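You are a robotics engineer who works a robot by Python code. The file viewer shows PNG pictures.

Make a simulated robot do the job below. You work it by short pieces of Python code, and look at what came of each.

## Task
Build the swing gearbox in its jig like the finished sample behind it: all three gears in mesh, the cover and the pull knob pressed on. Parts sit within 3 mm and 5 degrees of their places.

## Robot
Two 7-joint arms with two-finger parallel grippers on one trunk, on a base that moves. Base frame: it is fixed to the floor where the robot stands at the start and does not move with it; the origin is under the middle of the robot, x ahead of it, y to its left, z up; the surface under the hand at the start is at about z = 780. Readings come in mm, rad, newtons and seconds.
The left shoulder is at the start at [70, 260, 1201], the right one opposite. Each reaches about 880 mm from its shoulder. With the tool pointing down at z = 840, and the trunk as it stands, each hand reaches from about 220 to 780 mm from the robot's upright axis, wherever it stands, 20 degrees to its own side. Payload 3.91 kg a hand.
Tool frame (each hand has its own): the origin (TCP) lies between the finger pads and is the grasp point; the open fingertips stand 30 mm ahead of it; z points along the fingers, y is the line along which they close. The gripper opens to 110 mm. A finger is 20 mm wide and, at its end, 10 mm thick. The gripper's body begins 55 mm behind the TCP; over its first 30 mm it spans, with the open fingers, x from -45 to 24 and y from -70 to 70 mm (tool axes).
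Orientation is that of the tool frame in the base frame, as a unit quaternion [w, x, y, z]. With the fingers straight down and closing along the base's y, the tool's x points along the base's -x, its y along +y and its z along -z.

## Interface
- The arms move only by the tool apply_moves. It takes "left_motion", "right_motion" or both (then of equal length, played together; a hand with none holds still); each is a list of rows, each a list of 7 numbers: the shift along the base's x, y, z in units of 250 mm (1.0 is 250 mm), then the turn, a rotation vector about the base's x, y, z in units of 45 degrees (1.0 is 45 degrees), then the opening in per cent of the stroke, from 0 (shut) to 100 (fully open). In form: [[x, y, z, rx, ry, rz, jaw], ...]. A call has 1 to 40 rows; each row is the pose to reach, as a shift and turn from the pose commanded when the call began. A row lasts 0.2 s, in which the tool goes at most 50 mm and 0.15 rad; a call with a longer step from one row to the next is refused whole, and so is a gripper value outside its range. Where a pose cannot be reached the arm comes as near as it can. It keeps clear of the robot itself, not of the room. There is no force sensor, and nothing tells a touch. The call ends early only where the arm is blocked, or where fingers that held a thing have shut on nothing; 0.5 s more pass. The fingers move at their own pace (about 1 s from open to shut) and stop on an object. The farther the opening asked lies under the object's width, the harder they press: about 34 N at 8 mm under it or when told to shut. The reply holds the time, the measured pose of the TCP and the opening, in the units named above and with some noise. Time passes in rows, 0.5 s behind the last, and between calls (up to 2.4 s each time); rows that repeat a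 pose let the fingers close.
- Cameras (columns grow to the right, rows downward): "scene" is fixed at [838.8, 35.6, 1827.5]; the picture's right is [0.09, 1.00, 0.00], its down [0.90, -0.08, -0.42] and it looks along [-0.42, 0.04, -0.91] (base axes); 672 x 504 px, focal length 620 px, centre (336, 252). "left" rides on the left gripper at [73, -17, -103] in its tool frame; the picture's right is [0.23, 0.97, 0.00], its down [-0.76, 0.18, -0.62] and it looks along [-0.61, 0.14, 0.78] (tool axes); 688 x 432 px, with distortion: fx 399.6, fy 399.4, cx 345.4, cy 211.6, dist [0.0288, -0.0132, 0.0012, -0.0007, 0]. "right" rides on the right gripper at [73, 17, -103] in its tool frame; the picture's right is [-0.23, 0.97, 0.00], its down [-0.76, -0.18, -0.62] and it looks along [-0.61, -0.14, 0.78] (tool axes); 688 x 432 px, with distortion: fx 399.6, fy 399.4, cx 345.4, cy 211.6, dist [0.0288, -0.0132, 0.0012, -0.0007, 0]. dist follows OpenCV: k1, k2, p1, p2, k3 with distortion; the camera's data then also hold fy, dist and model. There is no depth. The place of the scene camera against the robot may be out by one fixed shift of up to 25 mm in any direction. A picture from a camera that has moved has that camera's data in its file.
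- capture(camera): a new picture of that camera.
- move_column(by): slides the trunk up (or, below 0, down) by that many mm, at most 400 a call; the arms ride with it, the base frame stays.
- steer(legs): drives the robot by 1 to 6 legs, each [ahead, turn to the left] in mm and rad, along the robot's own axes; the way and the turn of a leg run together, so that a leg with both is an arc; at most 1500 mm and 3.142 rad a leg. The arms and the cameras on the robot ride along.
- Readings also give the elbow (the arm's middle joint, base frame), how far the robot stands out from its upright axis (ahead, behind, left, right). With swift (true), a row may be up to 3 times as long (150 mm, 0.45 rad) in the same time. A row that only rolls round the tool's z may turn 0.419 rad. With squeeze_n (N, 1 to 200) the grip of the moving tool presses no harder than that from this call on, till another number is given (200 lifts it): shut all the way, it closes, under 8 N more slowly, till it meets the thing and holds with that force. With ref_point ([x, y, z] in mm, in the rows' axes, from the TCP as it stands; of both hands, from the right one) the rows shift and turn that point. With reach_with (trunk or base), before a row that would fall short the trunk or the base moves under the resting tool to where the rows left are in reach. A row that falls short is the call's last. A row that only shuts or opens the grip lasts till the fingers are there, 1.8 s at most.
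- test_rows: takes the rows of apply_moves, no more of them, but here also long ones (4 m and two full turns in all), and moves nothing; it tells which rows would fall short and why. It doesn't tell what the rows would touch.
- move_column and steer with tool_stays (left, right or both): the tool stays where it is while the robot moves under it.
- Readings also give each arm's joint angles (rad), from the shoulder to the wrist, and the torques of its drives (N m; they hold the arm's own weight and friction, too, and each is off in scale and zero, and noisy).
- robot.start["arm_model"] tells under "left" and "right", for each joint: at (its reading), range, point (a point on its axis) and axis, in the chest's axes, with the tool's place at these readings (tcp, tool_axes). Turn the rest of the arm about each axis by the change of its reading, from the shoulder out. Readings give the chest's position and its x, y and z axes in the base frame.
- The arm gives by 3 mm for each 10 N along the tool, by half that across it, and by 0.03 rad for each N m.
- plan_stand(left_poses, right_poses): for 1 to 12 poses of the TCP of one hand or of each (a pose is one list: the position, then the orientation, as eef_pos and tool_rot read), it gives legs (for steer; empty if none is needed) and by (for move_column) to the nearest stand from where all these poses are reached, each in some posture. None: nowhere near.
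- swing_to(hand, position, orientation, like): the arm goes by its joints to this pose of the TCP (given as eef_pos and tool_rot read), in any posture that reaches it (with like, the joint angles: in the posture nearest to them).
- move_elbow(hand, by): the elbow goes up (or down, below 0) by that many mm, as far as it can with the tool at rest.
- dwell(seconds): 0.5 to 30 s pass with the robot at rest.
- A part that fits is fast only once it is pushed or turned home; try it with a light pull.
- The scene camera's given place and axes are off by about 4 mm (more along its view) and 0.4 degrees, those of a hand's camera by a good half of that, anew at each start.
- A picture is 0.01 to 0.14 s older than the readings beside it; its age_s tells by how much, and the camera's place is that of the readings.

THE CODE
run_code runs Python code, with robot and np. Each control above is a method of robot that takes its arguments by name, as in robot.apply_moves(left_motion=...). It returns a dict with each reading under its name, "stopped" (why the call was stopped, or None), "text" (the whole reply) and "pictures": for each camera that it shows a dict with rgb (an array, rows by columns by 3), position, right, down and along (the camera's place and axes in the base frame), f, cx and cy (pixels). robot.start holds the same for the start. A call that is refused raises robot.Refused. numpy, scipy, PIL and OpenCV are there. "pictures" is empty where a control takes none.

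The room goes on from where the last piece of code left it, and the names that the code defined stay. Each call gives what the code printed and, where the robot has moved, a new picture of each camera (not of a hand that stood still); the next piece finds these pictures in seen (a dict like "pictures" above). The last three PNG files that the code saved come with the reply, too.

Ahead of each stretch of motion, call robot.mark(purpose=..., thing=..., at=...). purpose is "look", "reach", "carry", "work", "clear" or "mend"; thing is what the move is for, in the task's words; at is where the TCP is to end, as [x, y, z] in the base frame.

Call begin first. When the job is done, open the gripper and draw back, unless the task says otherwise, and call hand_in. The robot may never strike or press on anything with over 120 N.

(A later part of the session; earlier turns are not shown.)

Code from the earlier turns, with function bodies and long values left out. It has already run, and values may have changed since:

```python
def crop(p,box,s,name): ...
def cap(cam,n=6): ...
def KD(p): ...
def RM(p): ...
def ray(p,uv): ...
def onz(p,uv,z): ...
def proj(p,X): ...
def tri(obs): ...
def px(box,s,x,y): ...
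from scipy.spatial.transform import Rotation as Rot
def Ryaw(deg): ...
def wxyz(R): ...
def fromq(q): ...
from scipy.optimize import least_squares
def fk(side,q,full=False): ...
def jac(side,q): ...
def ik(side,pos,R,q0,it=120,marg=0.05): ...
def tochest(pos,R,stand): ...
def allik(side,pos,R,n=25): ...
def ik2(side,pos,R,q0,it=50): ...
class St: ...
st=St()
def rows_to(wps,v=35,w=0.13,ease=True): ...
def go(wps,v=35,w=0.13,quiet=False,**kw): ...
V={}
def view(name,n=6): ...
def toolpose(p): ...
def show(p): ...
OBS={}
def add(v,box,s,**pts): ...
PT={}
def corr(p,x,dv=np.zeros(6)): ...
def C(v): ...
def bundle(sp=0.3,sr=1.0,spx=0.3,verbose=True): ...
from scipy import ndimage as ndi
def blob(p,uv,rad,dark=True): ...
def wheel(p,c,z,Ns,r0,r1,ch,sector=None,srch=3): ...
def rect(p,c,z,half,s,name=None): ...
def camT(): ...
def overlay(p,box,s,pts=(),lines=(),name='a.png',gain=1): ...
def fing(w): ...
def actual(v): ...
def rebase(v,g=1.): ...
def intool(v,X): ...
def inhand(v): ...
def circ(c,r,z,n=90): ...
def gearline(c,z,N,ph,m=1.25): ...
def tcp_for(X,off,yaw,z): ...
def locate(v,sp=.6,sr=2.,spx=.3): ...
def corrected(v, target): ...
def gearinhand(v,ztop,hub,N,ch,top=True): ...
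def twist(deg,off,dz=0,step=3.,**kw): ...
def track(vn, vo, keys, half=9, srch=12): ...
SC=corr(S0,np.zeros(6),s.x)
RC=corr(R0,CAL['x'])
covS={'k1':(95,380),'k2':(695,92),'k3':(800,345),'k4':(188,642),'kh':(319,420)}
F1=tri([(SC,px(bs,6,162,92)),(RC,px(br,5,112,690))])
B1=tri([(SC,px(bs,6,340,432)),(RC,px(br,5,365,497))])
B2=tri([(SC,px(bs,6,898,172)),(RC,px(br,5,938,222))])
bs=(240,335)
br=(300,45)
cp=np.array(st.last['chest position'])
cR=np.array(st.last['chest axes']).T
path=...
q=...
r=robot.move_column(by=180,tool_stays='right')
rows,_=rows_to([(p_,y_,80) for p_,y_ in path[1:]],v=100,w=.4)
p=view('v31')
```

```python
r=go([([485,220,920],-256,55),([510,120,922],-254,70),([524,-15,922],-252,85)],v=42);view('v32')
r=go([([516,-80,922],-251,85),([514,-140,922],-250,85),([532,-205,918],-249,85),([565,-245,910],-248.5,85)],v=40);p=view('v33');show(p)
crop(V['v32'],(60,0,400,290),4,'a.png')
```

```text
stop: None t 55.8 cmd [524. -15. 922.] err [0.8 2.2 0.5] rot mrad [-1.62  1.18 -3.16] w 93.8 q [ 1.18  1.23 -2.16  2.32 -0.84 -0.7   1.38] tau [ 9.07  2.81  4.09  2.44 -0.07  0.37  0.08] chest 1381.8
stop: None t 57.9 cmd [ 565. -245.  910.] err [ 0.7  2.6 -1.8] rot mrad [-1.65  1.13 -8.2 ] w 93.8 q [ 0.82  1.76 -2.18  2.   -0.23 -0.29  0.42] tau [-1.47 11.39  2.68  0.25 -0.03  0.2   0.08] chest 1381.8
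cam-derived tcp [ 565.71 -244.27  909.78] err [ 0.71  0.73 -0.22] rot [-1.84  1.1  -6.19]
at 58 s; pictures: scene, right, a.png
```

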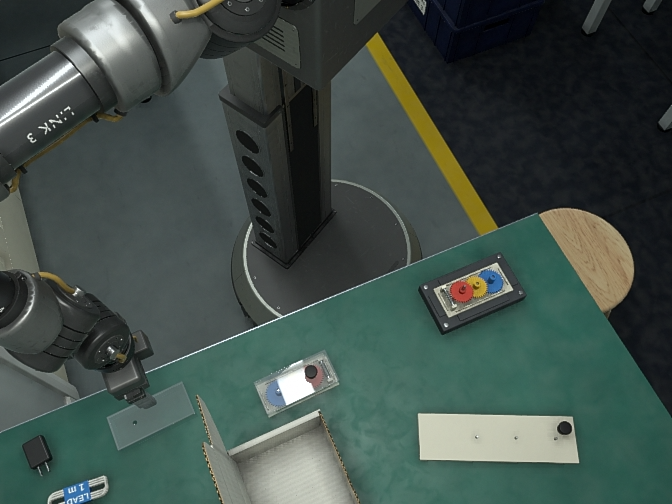

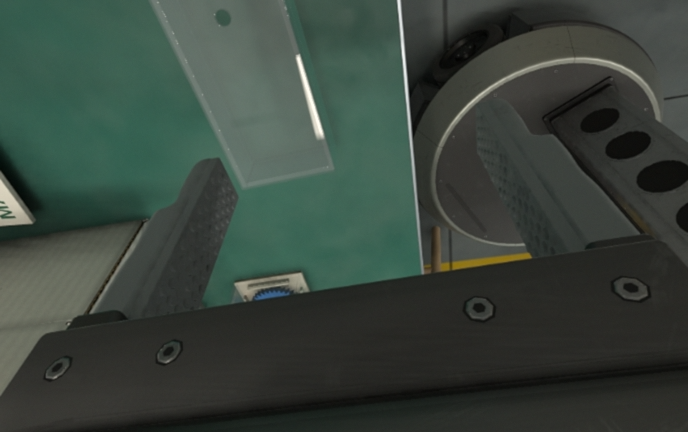

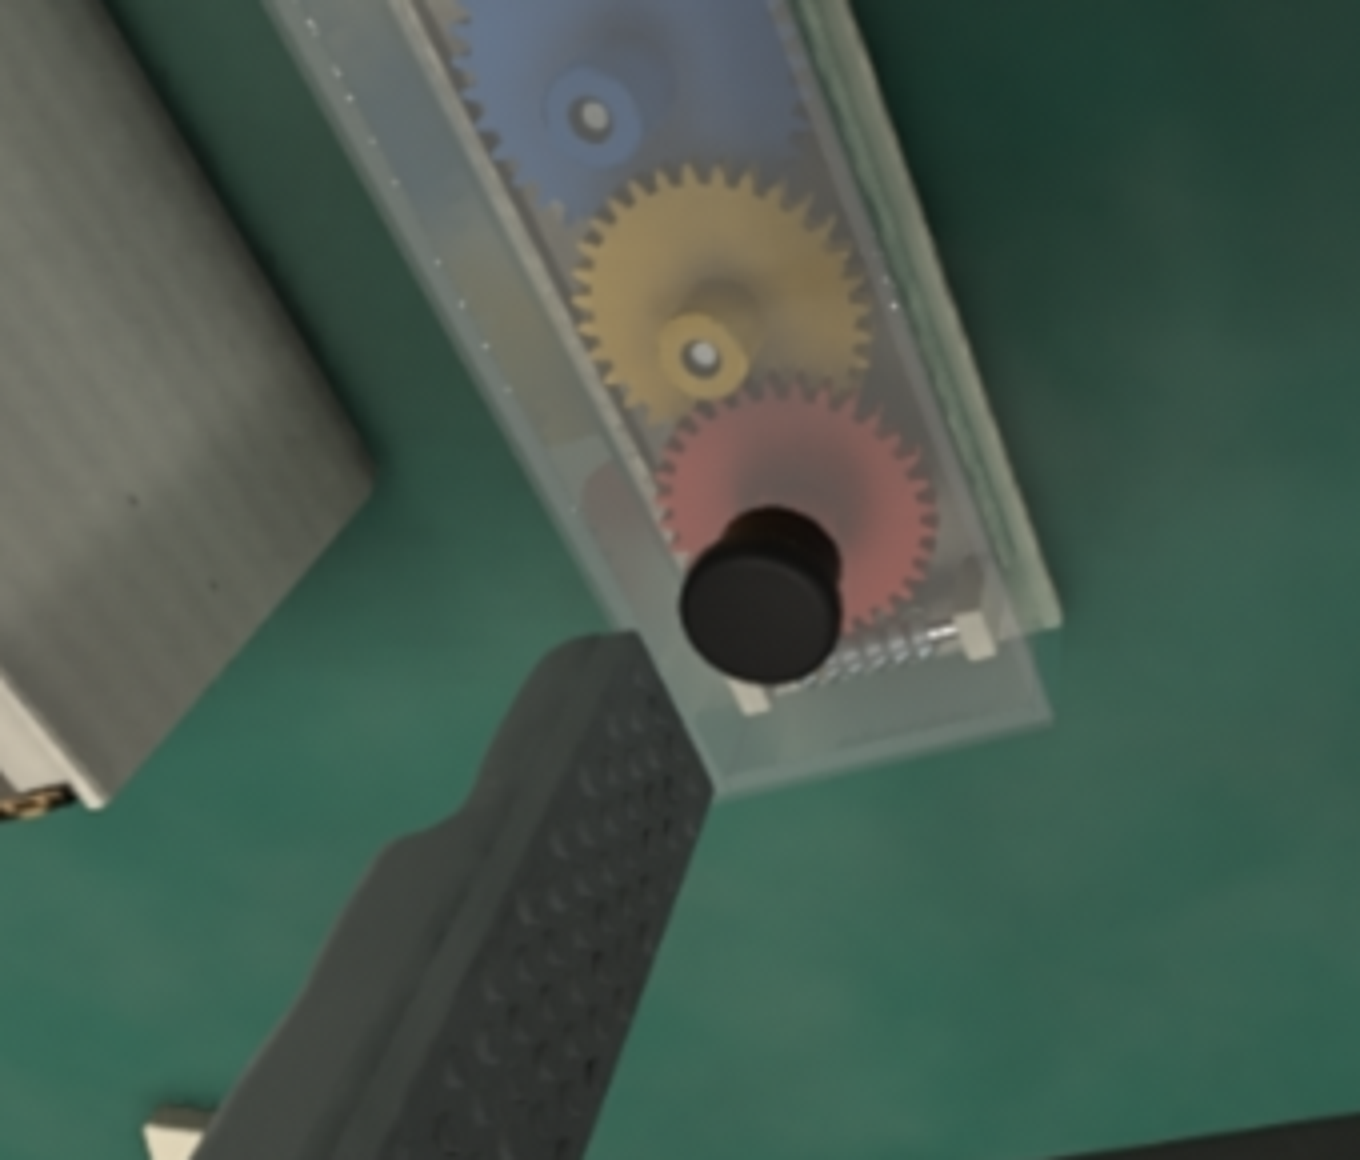

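```python
overlay(V['v33'],(135,0,365,210),5,gain=1.5)
h33=blob(V['v33'],(222.5,17.5),13);print(h33)
print(tri([(SC,px((95,370),8,*covS['kh'])),(C('v33'),h33[0])]))
print(tri([(SC,px((95,370),8,*covS['k2'])),(C('v33'),(333.5,170.5))]),tri([(SC,px((95,370),8,*covS['k3'])),(C('v33'),(241,189))]))
```

```text
(array([222.68,  17.33]), np.float64(7.944462488584235))
(array([ 625.88, -268.98,  815.48]), [0.18, 0.18])
(array([ 565.74, -193.74,  813.98]), [0.5, 0.5]) (array([ 620.03, -171.97,  812.85]), [0.31, 0.31])
at 58 s; pictures: a.png
```

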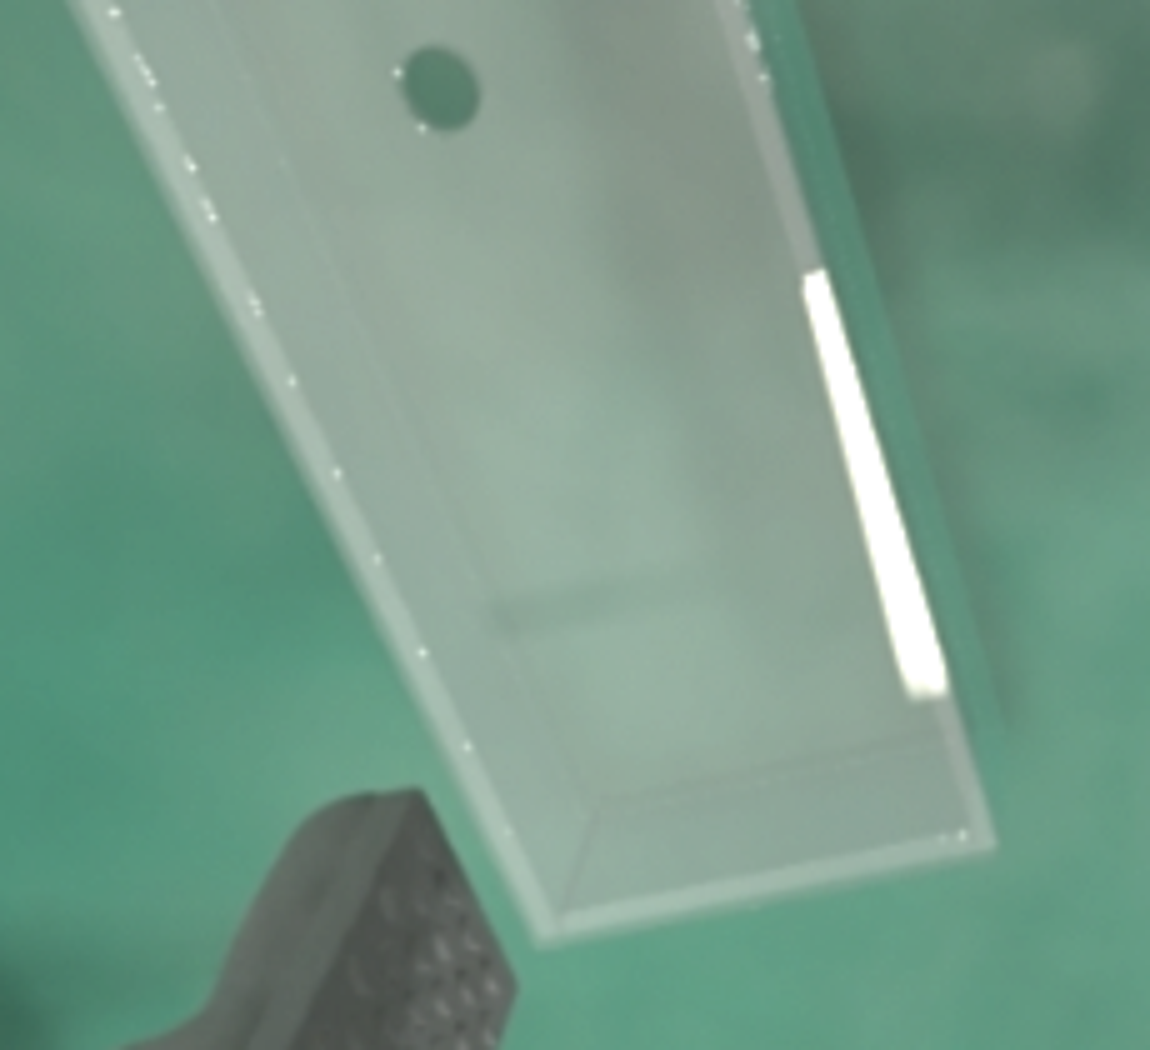

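```python
add('v33',(135,0),5,k2=(999,848),k3=(538,951));OBS['v33','kh']=h33[0]
r=go([([598,-247,890],-248.5,82),([615.5,-245.5,862],-248.5,78)],v=25);p=view('v34');show(p)
overlay(p,(195,0,505,270),4,gain=1.5)
```

```text
stop: None t 59.6 cmd [ 615.5 -245.5  862. ] err [ 1.6  1.5 -1.6] rot mrad [3.9  2.18 1.79] w 84.9 q [ 0.81  1.59 -2.19  1.75 -0.19 -0.16  0.47] tau [ 0.94 11.78  2.17 -0.83  0.    0.3   0.06] chest 1381.8
cam-derived tcp [ 616.5  -245.08  861.16] err [ 1.    0.42 -0.84] rot [1.81 2.14 1.89]
at 60 s; pictures: scene, right, a.png
```

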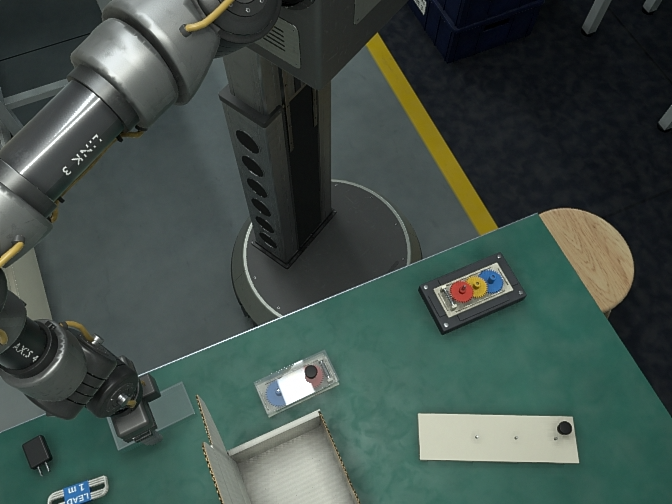

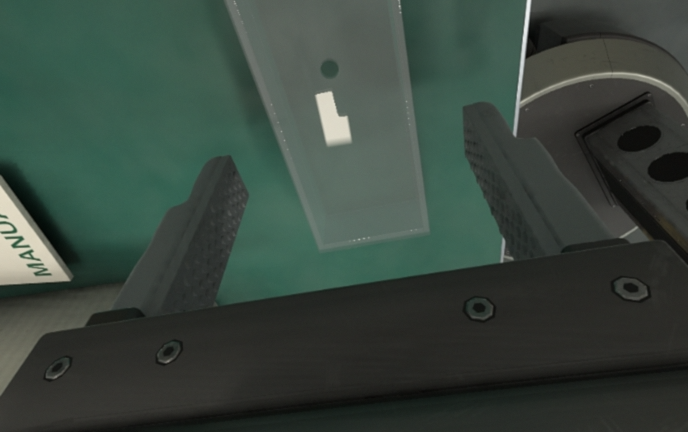

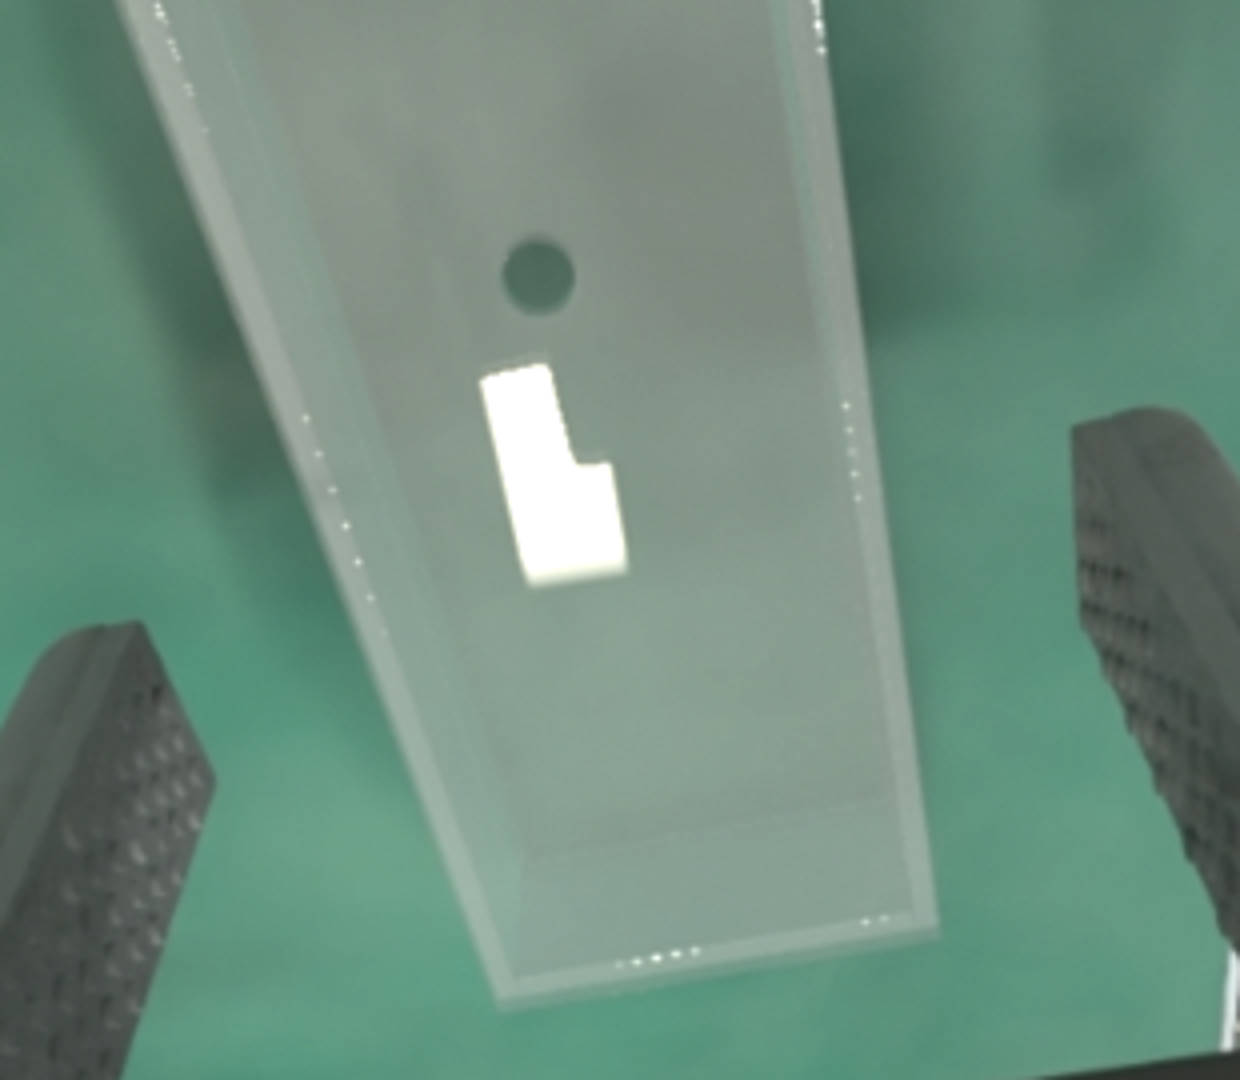

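```python
add('v34',(195,0),4,k2=(941,938),k3=(499,1013));OBS['v34','kh']=blob(V['v34'],(329,68.5),14)[0]
for k in('kh','k2','k3'):print(k,tri([(C(v),OBS[v,k]) for v in('v33','v34')]))
def edge(p,A,B,ch=(1,0,0),sign=1,w=2.5,n=30,outer=False):
    # edge along A-B on the level plane; normal = left of A->B; sign=+1: brighter on the normal's side
    A=np.array(A,float);B=np.array(B,float);d=(B-A)/np.linalg.norm(B-A);nn=np.array([-d[1],d[0],0]);g=p['rgb'].astype(float)@np.array(ch,float)
    ss=np.arange(-w,w+.001,.05);out=[]
    for t in np.linspace(0,1,n):
        X=A+(B-A)*t;pr=0
        for o in(-.6,0,.6):
            uv=proj(p,X+d*o+ss[:,None]*nn);pr=pr+ndi.map_coordinates(g,[uv[:,1],uv[:,0]],order=1,mode='nearest')
        if uv[:,1].min()<1:continue
        gr=sign*ndi.gaussian_filter1d(pr,5,order=1);i=np.argmax(gr);out.append((t,ss[i]))
    out=np.array(out);c=least_squares(lambda c:c[0]+c[1]*out[:,0]-out[:,1],[np.median(out[:,1]),0],loss='cauchy',f_scale=.1)
    return A+nn*c.x[0],B+nn*c.x.sum(),round(float(np.median(abs(c.fun))),2)
def coveredges(q,z,x0=40,x1=-40,hw=29.5):
    a=edge(q,[x1,-hw,z],[x0,-hw,z],sign=1);b=edge(q,[x1,hw,z],[x0,hw,z],sign=-1)
    print('z',z,'width',b[0][1]-a[0][1],b[1][1]-a[1][1],'mid y',(b[0][1]+a[0][1])/2,(b[1][1]+a[1][1])/2,'res',a[2],b[2])
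    return (b[0][1]+a[0][1])/2,(b[1][1]+a[1][1])/2
q=inhand('v34')
for z in(48,51,54):coveredges(q,z);print([onz(q,OBS['v34',k],z) for k in('kh','k2','k3')])
# housing plate edges
u=PT['sB']-PT['sR'];u[2]=0;u/=np.linalg.norm(u);nrm=np.array([-u[1],u[0],0]);O=PT['sR'].copy();O[2]=808.
print(np.degrees(np.arctan2(u[1],u[0])))
def J(X):return np.array([(X-O)@u,(X-O)@nrm,X[2]])
for v in('v24','v25','v26','v6'):
    for A,B,sg in((O-36*u+29.5*nrm,O+(0 if v in('v25','v26') else 90)*u+29.5*nrm,-1),(O-36*u-29.5*nrm,O-8*u-29.5*nrm,1),(O-39*u-27*nrm,O-39*u+27*nrm,-1)):
        a,b,e=edge(C(v),A,B,sign=sg,w=1.5);print(v,J(a),J(b),e)
for k in('h1','h2','h3','h4','sY','sB'):print(k,J(PT[k]))
```

```text
kh (array([ 626.91, -267.89,  810.12]), [0.41, 0.41])
k2 (array([ 565.82, -193.28,  811.65]), [0.18, 0.18])
k3 (array([ 620.12, -169.84,  810.1 ]), [0.18, 0.18])
z 48 width 57.415719743064315 58.01327473831786 mid y -0.9096896288362988 -0.7971866125515898 res 0.03 0.02
[array([26.45, -0.74, 48.  ]), array([-65.28,  27.74,  48.  ]), array([-65.38, -29.98,  48.  ])]
z 51 width 58.56013929556277 59.17289308871271 mid y -1.2587637545914703 -1.1409282678759478 res 0.05 0.02
[array([25.49, -1.09, 51.  ]), array([-68.06,  27.95,  51.  ]), array([-68.16, -30.91,  51.  ])]
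z 54 width 59.64276789299342 60.151773295025365 mid y -1.5622150847951772 -1.417486439824371 res 0.02 0.02
[array([24.53, -1.44, 54.  ]), array([-70.85,  28.17,  54.  ]), array([-70.95, -31.84,  54.  ])]
108.06886420397309
v24 [-36.    29.57 808.  ] [ 90.   29.8 808. ] 0.03
v24 [-36.   -29.76 808.  ] [ -8.   -29.51 808.  ] 0.03
v24 [-38.89 -27.   808.  ] [-38.83  27.   808.  ] 0.05
v25 [-36.   29.4 808. ] [ -0.    29.44 808.  ] 0.05
v25 [-36.   -29.55 808.  ] [ -8.  -29.6 808. ] 0.03
v25 [-38.97 -27.   808.  ] [-38.77  27.   808.  ] 0.02
v26 [-36.    29.53 808.  ] [  0.    29.56 808.  ] 0.03
v26 [-36.  -29.5 808. ] [ -8.  -29.5 808. ] 0.0
v26 [-38.83 -27.   808.  ] [-38.89  27.   808.  ] 0.03
v6 [-36.    29.84 808.  ] [ 90.    30.18 808.  ] 0.06
v6 [-36.   -29.33 808.  ] [ -8.   -29.31 808.  ] 0.03
v6 [-39.09 -27.   808.  ] [-39.11  27.   808.  ] 0.0
h1 [-39.1   29.57 807.8 ]
h2 [ 93.4   29.83 807.81]
h3 [ 93.18 -29.35 808.51]
h4 [-39.09 -29.53 808.01]
sY [ 29.2    0.08 833.56]
sB [ 60.75  -0.   833.63]
at 60 s; pictures: none, as the robot has not moved
```

```python
d=st.R.apply([-1.6,-1.2,0])
r=go([(st.p+d+[0,0,-18],None,70),(st.p+d+[0,0,-42.5],None,64)],v=15);p=view('v35');show(p)
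q=inhand('v35')
for z in(8,9,10):coveredges(q,z,40,-20)
r=go([(None,None,0)]);p=view('v36');show(p)
q=inhand('v36');hh=blob(q,proj(q,[27,0,9]),18)[0]
for z in(8,9,10):coveredges(q,z,45,12);print(onz(q,hh,z))
overlay(p,(170,0,510,300),4,gain=1.5)
```

```text
stop: None t 60.7 cmd [ 616.03 -243.57  819.5 ] err [ 0.47  1.77 -0.5 ] rot mrad [ 3.31 -2.25  1.79] w 70.8 q [ 0.72  1.46 -2.23  1.63 -0.06 -0.15  0.53] tau [ 1.86 13.81  1.   -0.7   0.05  0.17  0.06] chest 1381.8
cam-derived tcp [ 617.29 -243.17  817.89] err [ 1.26  0.4  -1.61] rot [ 3.02 -3.36  2.9 ]
z 8 width 59.11008165177263 59.39192201862957 mid y -0.645413739911179 -0.39132873545614366 res 0.02 0.02
z 9 width 59.66616284901045 59.89843067820446 mid y -0.8041350928118742 -0.5446890203998791 res 0.02 0.03
z 10 width 60.207044769920515 60.44061701938503 mid y -0.9610265942442222 -0.7086379924583106 res 0.03 0.03
stop: None t 61.8 cmd [ 616.03 -243.57  819.5 ] err [1.27 2.47 0.6 ] rot mrad [ 3.83 -5.03  1.79] w 58.2 q [ 0.72  1.46 -2.23  1.64 -0.06 -0.15  0.53] tau [ 2.06 13.11  1.42 -1.03  0.16  0.29  0.01] chest 1381.8
cam-derived tcp [ 616.82 -244.16  819.79] err [ 0.79 -0.59  0.29] rot [ 3.06 -3.34  2.55]
z 8 width 58.692169078430425 58.627239807240514 mid y -0.017722282073044937 0.1196110892612996 res 0.02 0.02
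[27.2   0.26  8.  ]
z 9 width 59.285892862905605 59.09974332003988 mid y -0.14294643145281682 -0.04987166001994403 res 0.02 0.0
[26.78  0.11  9.  ]
z 10 width 59.73636740214708 59.680438193527564 mid y -0.3135154949989687 -0.1840243870135243 res 0.02 0.01
[26.35 -0.04 10.  ]
at 62 s; pictures: scene, right, a.png
```

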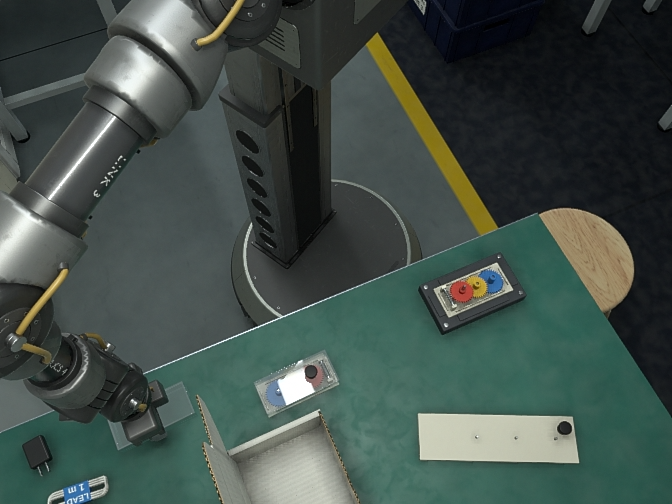

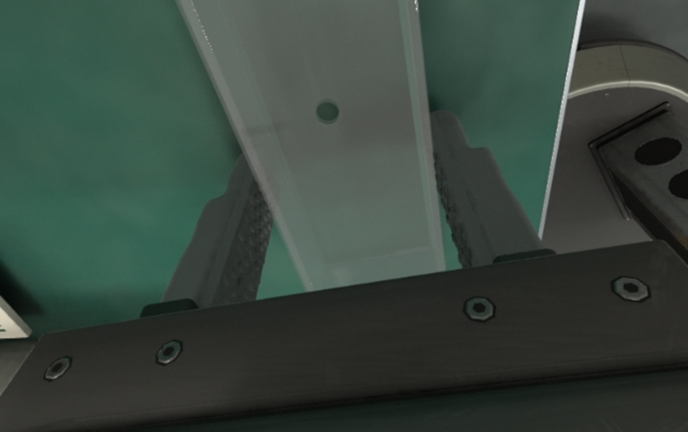

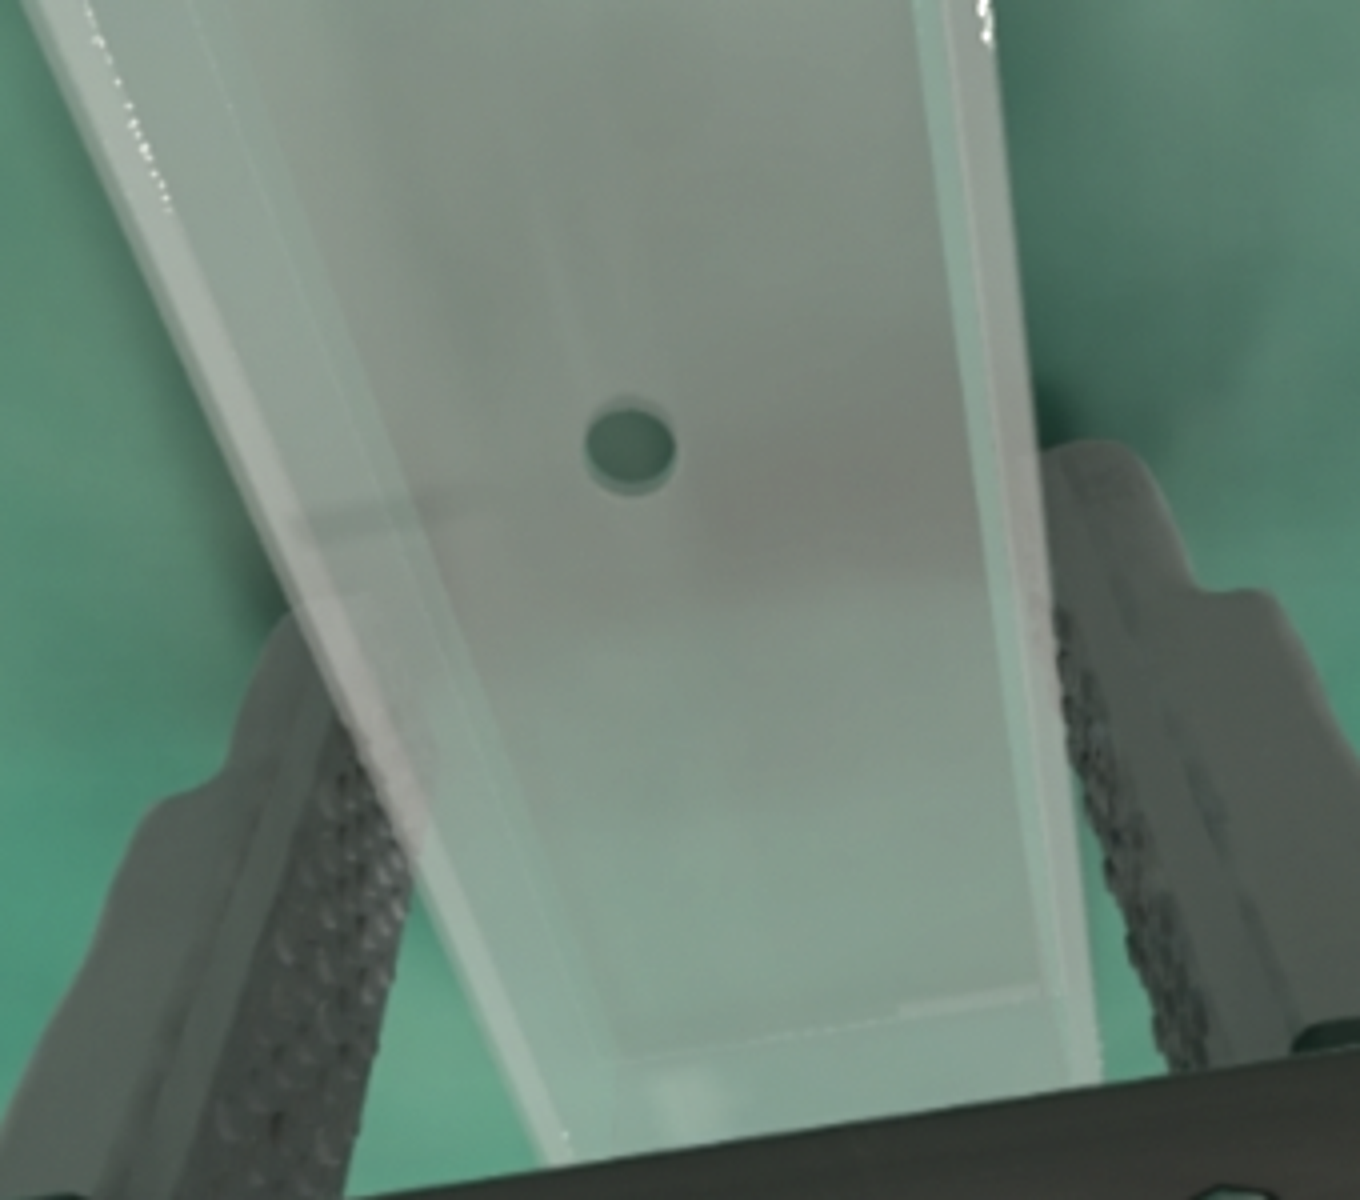

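```python
robot.mark(purpose='carry',thing='cover',at=[447,326,847])
yawC=108.07-360+0.15
offC=np.array([26.4,0,9.8]);h=tcp_for(PT['sR'],offC,yawC,900)-[0.3,0.5,0]
r=go([([614,-245,845],None,0),([598,-247,880],None,0),([565,-243,905],None,0),([530,-205,915],-249,0),([513,-140,915],-250,0),([515,-80,915],-251,0),([520,-15,915],-251.5,0),([505,120,915],yawC,0),([470,255,915],None,0),(h+[5,-15,12],None,0),(h+[0,0,5],None,0),(h,None,0)],v=36)
p=view('v37');show(p)
ks=['scr1','scr2','scr3','h1','h2','h3','h4','p1','p4','sR','hY','hB']
overlay(p,(170,0,510,300),4,gain=1.3,pts=proj(C('v37'),[PT[k] for k in ks]))
```

```text
stop: None t 67.2 cmd [446.56 325.97 900.  ] err [ 1.04  1.53 -0.1 ] rot mrad [-1.17 -1.62 -1.41] w 58.2 q [ 1.22  0.26 -1.87  1.7  -1.23 -0.38  1.94] tau [21.36 -2.54  7.28  1.18  0.14  0.2   0.08] chest 1381.7
cam-derived tcp [446.62 326.66 899.05] err [ 0.06  0.69 -0.95] rot [-1.92 -1.08  0.19]
at 67 s; pictures: scene, right, a.png
```

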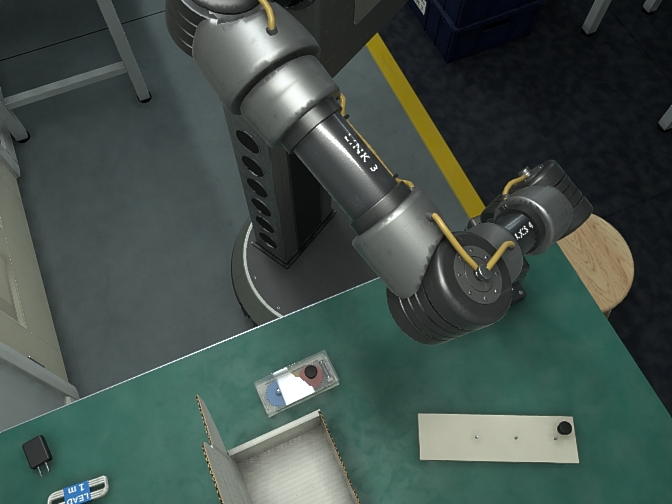

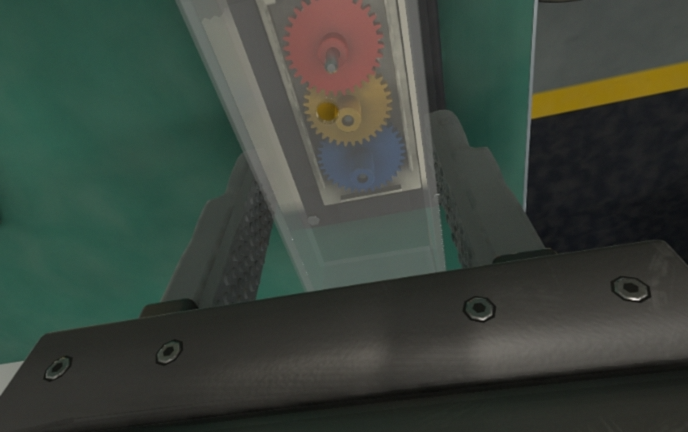

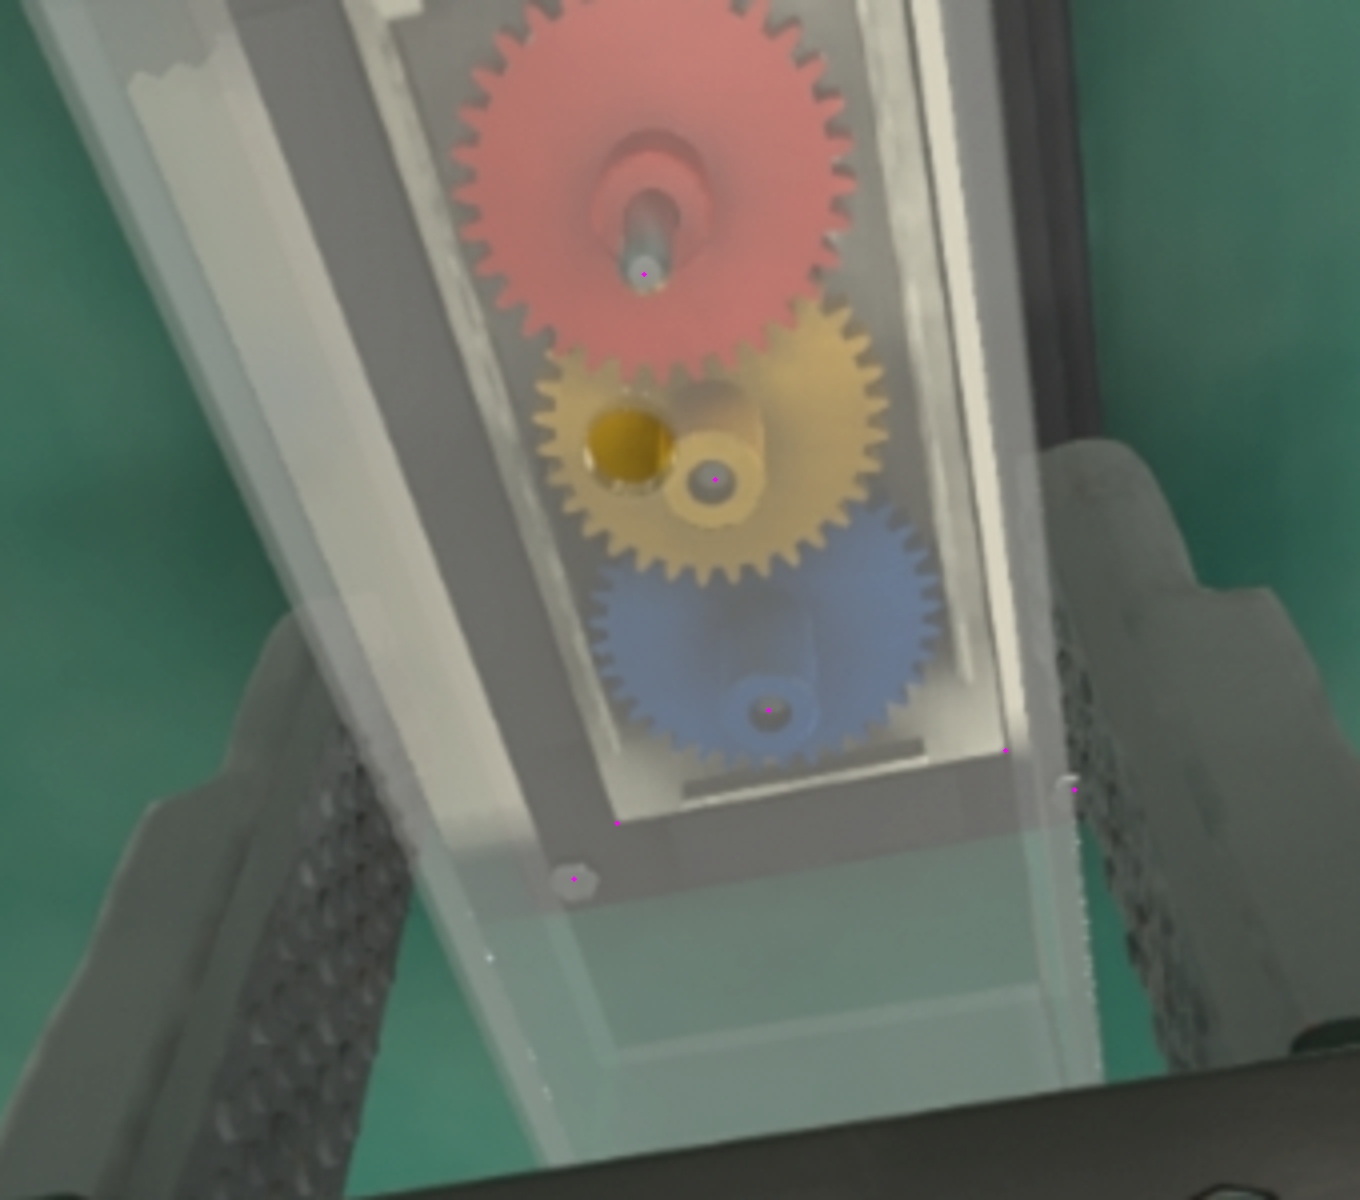

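```python
add('v37',(170,0),4,sR=(645,273),hY=(712,482),hB=(769,713),h3=(619,823),h2=(1007,750),scr3=(574,881));locate('v37')
def jigintool(v):
    a=intool(v,PT['sR']);b=intool(v,O);c=intool(v,O+93*u);print('shaft top',a,'foot',b,'far end',c,'heading deg',np.degrees(np.arctan2(b[1]-c[1],b[0]-c[0])));return a,b,c
a,b,c=jigintool('v37')
d=st.R.apply([a[0]-26.4,a[1]+0.05,0]);print(d)
Rn=Rot.from_rotvec([0.003,-0.001,0])*st.R
r=go([(st.p+d+[0,0,-12],Rn,0),(st.p+d+[0,0,-30],None,0),(st.p+d+[0,0,-34],None,0)],v=8);p=view('v38');show(p)
overlay(p,(170,0,510,300),4,gain=1.3,pts=proj(C('v38'),[PT[k] for k in ks]))
```

```text
v37 tcp [446.62 326.79 898.66] err [ 0.07  0.82 -1.34] rot [-2.04 -0.94 -0.61] res [-0.26  0.37  0.88 -0.45  0.02 -0.45 -0.35  0.34 -0.12  0.31  0.12 -0.21]
shaft top [26.67 -0.13 47.11] foot [26.57 -0.12 90.72] far end [-66.43  -0.3   90.51] heading deg 0.1159878357277188
[ 0.16 -0.23  0.  ]
stop: None t 68.8 cmd [446.71 325.74 866.  ] err [ 1.19  2.46 -2.4 ] rot mrad [-4.17 -0.62 -1.42] w 58.2 q [ 1.17  0.24 -1.91  1.61 -1.15 -0.4   1.85] tau [21.45 -2.39  7.12  1.4   0.02  0.38  0.11] chest 1381.9
cam-derived tcp [447.9  327.35 864.72] err [ 1.18  1.61 -1.28] rot [-4.1  1.7 -0.6]
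at 69 s; pictures: scene, right, a.png
```

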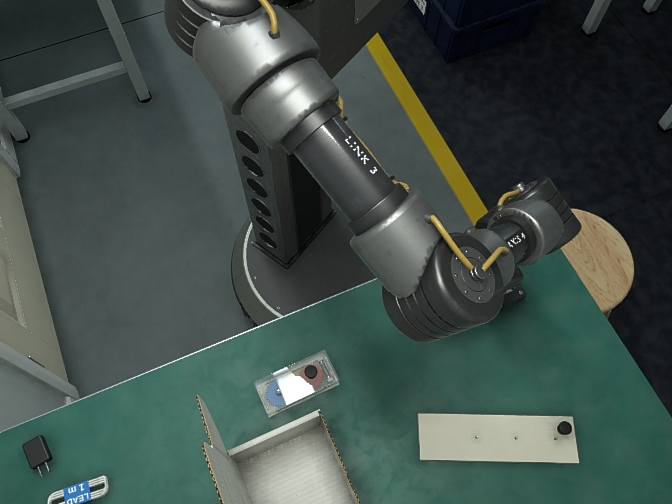

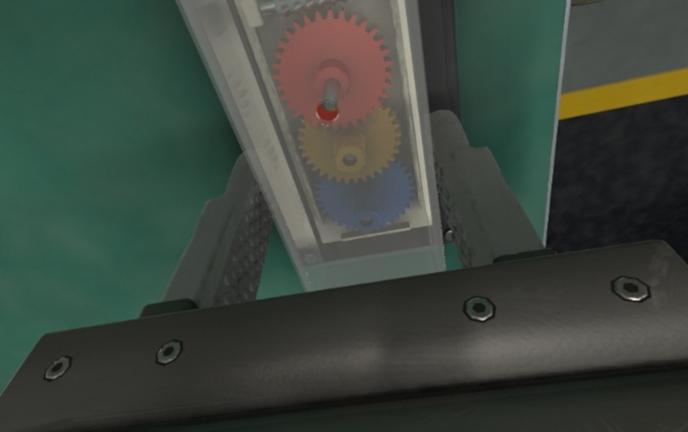

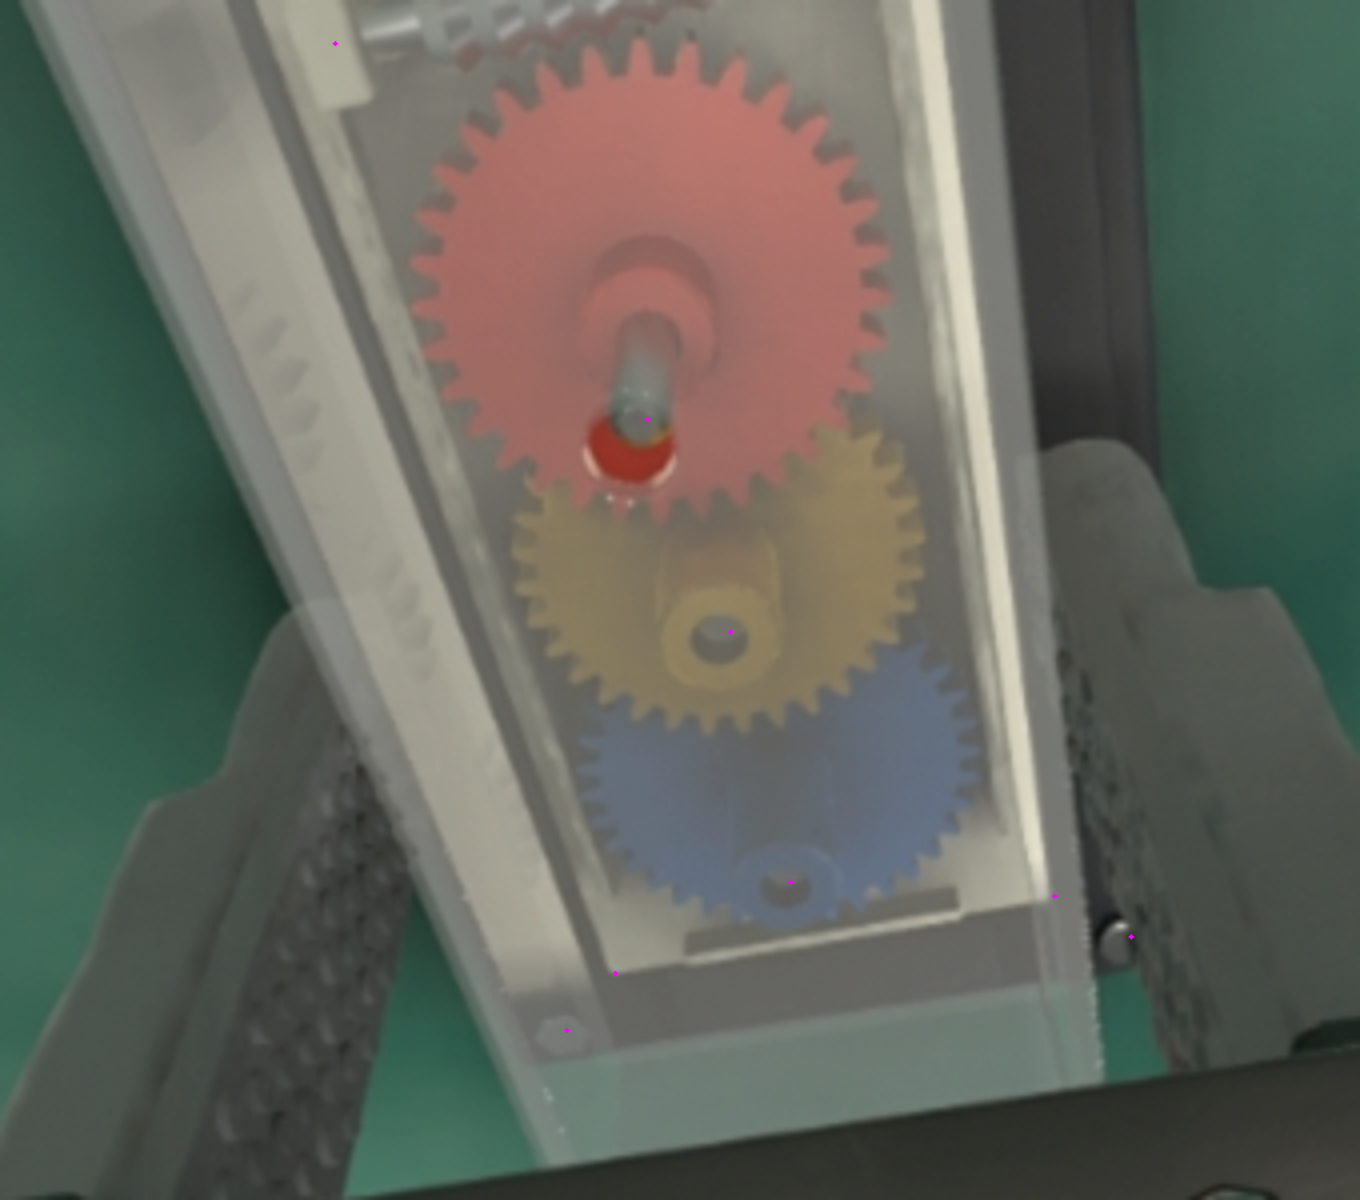

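```python
add('v38',(170,0),4,sR=(639,421),hY=(720,639),hB=(785,888),h3=(609,976),scr3=(560,1034));locate('v38')
a,b,c=jigintool('v38')
d=st.R.apply([a[0]-26.4,a[1]+0.05,0]);print(d)
r=go([(st.p+d+[0,0,-2],None,0),(st.p+d+[0,0,-12],None,0),(st.p+d+[0,0,-14],None,0),(st.p+d+[0,0,-16],None,0),(st.p+d+[0,0,-17.5],None,0)],v=4);p=view('v39');show(p)
overlay(p,(170,0,510,300),4,gain=1.3,pts=proj(C('v39'),[PT[k] for k in ks]))
```

```text
v38 tcp [447.2  327.31 863.98] err [ 0.49  1.57 -2.02] rot [-4.7   2.28  1.22] res [-0.19  0.48  0.73 -0.76 -0.32 -0.37 -0.04  0.33  0.12  0.08]
shaft top [27.08  0.6  12.4 ] foot [27.02  0.53 56.02] far end [-65.98   0.17  55.9 ] heading deg 0.2211932600759267
[-0.41 -0.85 -0.  ]
stop: None t 70.4 cmd [446.31 324.89 848.5 ] err [0.79 1.91 0.4 ] rot mrad [-4.17 -0.62  0.2 ] w 58.2 q [ 1.14  0.24 -1.92  1.57 -1.11 -0.41  1.82] tau [18.14 -2.82  5.69  0.94 -0.19  0.42  0.08] chest 1382.0
cam-derived tcp [446.61 325.75 849.45] err [0.3  0.86 0.96] rot [-2.02 -1.85  0.13]
at 70 s; pictures: scene, right, a.png
```

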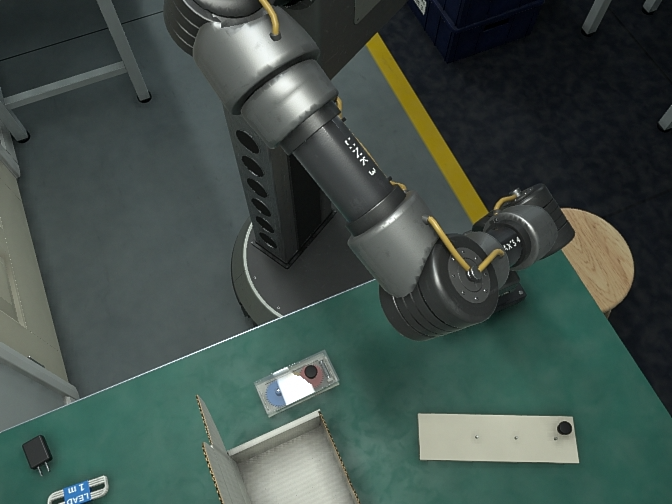

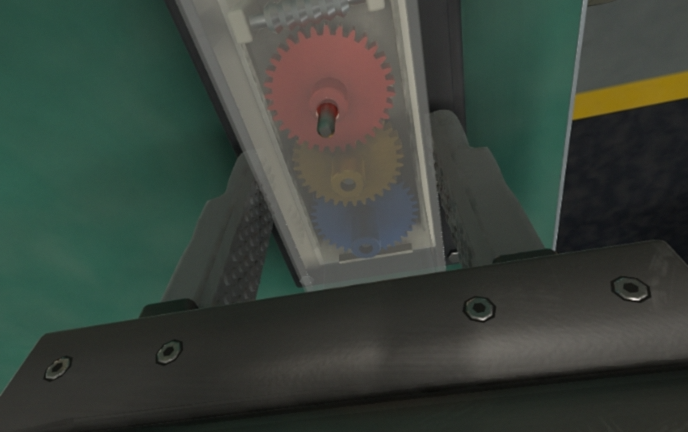

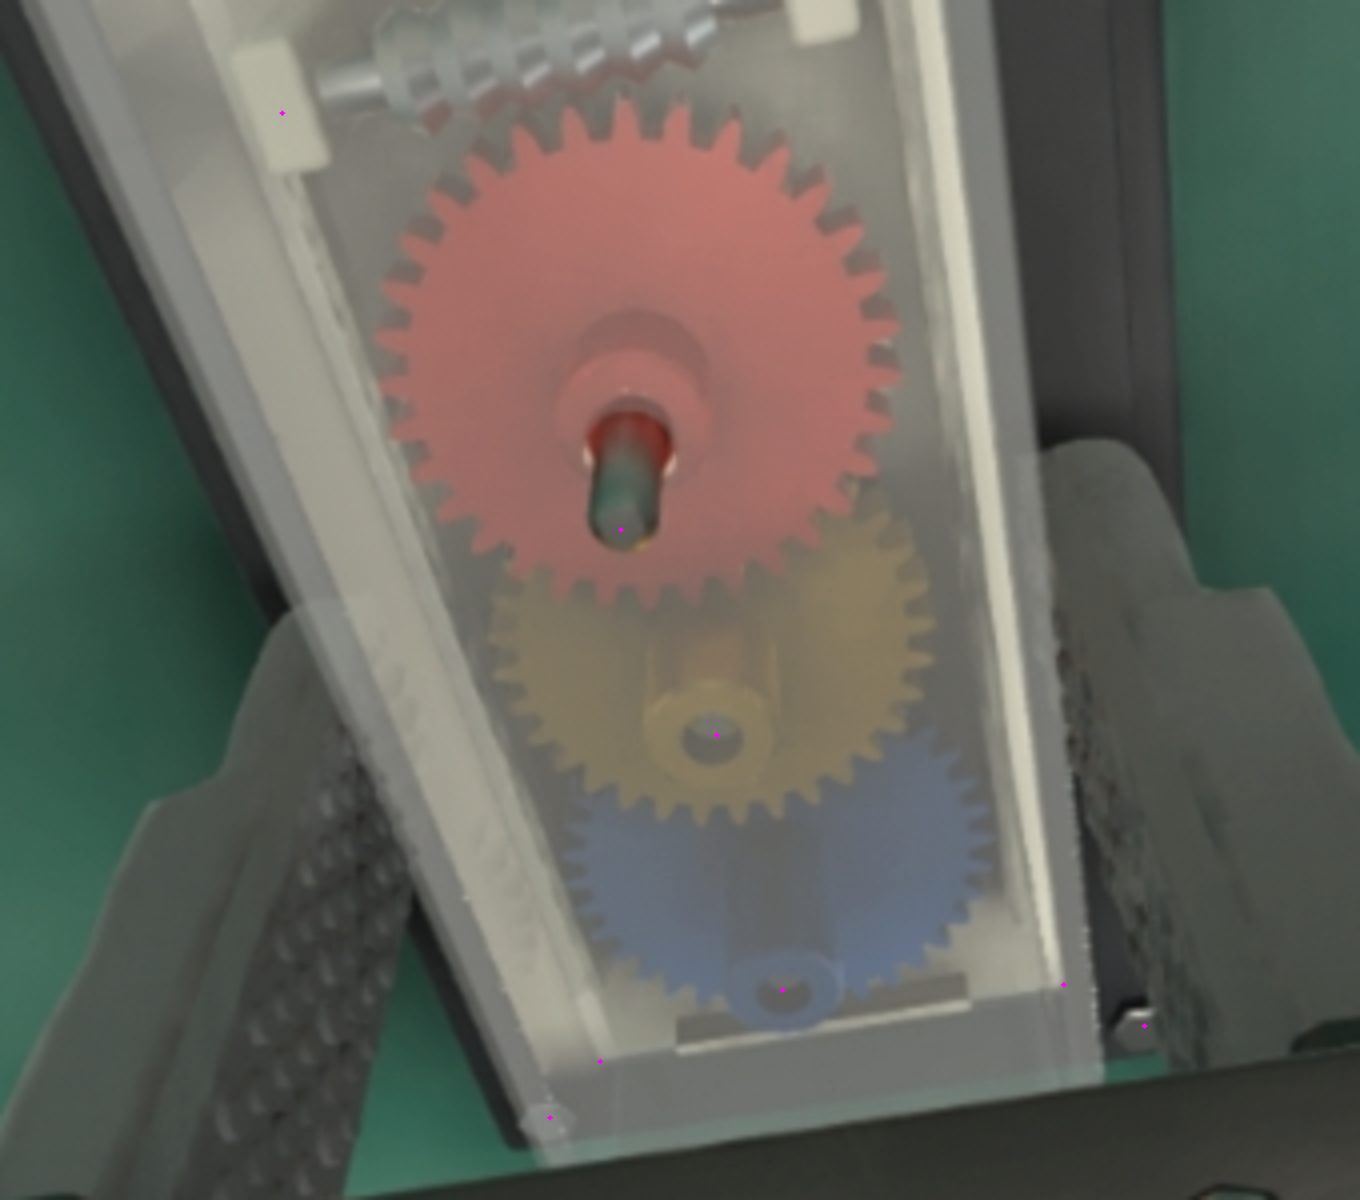

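```python
add('v39',(170,0),4,sR=(621,528),hY=(713,740),hB=(783,995),h3=(599,1063),scr3=(548,1121),p4=(281,107));locate('v39')
a,b,c=jigintool('v39')
print('rib top/bottom',[J(onz(C('v39'),px((170,0),4,678,1052),z)) for z in(811,812,813)],J(onz(C('v39'),px((170,0),4,678,1017),808)))
if abs(b[0]-26.4)<.8 and abs(b[1])<.7 and abs(c[1])<.8:
    robot.mark(purpose='work',thing='press the cover on',at=[447,326,847])
    r=go([(st.p+[0,0,-6.5],None,0)],v=1.7);p=view('v40');show(p)
    track('v40','v39',['sR','hY','hB','p4','h3']);jigintool('v40')
    overlay(p,(170,0,510,300),4,gain=1.3,pts=proj(C('v40'),[PT[k] for k in ks]))
```

```text
v39 tcp [446.54 326.26 848.49] err [ 0.23  1.37 -0.01] rot [-2.74 -3.37  2.6 ] res [-0.04  0.3   0.94 -0.82 -0.17 -0.38 -0.09  0.37 -0.   -0.05 -0.21  0.21]
shaft top [26.31 -0.31 -3.09] foot [26.26 -0.13 40.52] far end [-66.74  -0.62  40.42] heading deg 0.300750484527112
rib top/bottom [array([ 90.72, -18.31, 811.  ]), array([ 89.73, -18.05, 812.  ]), array([ 88.74, -17.8 , 813.  ])] [ 87.67 -17.64 808.  ]
stop: None t 71.4 cmd [446.31 324.89 842.  ] err [-0.01  2.81  6.1 ] rot mrad [-2.1  -4.59  0.2 ] w 58.2 q [ 1.14  0.23 -1.92  1.56 -1.11 -0.42  1.81] tau [13.9  -3.07  3.84 -0.19  0.33  0.61  0.03] chest 1380.9
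cam-derived tcp [448.49 326.27 847.46] err [2.18 1.38 5.46] rot [-1.71 -5.23  2.32]
v40 tcp [446.59 326.55 847.65] err [0.29 1.65 5.66] rot [-1.7  -4.64  2.86] res [ 0.13  0.01  0.01  0.08  0.04 -0.05 -0.07  0.01 -0.07 -0.05]
shaft top [26.56 -0.17 -3.94] foot [26.53  0.08 39.67] far end [-66.47  -0.43  39.62] heading deg 0.31530683145795185
at 71 s; pictures: scene, a.png
```

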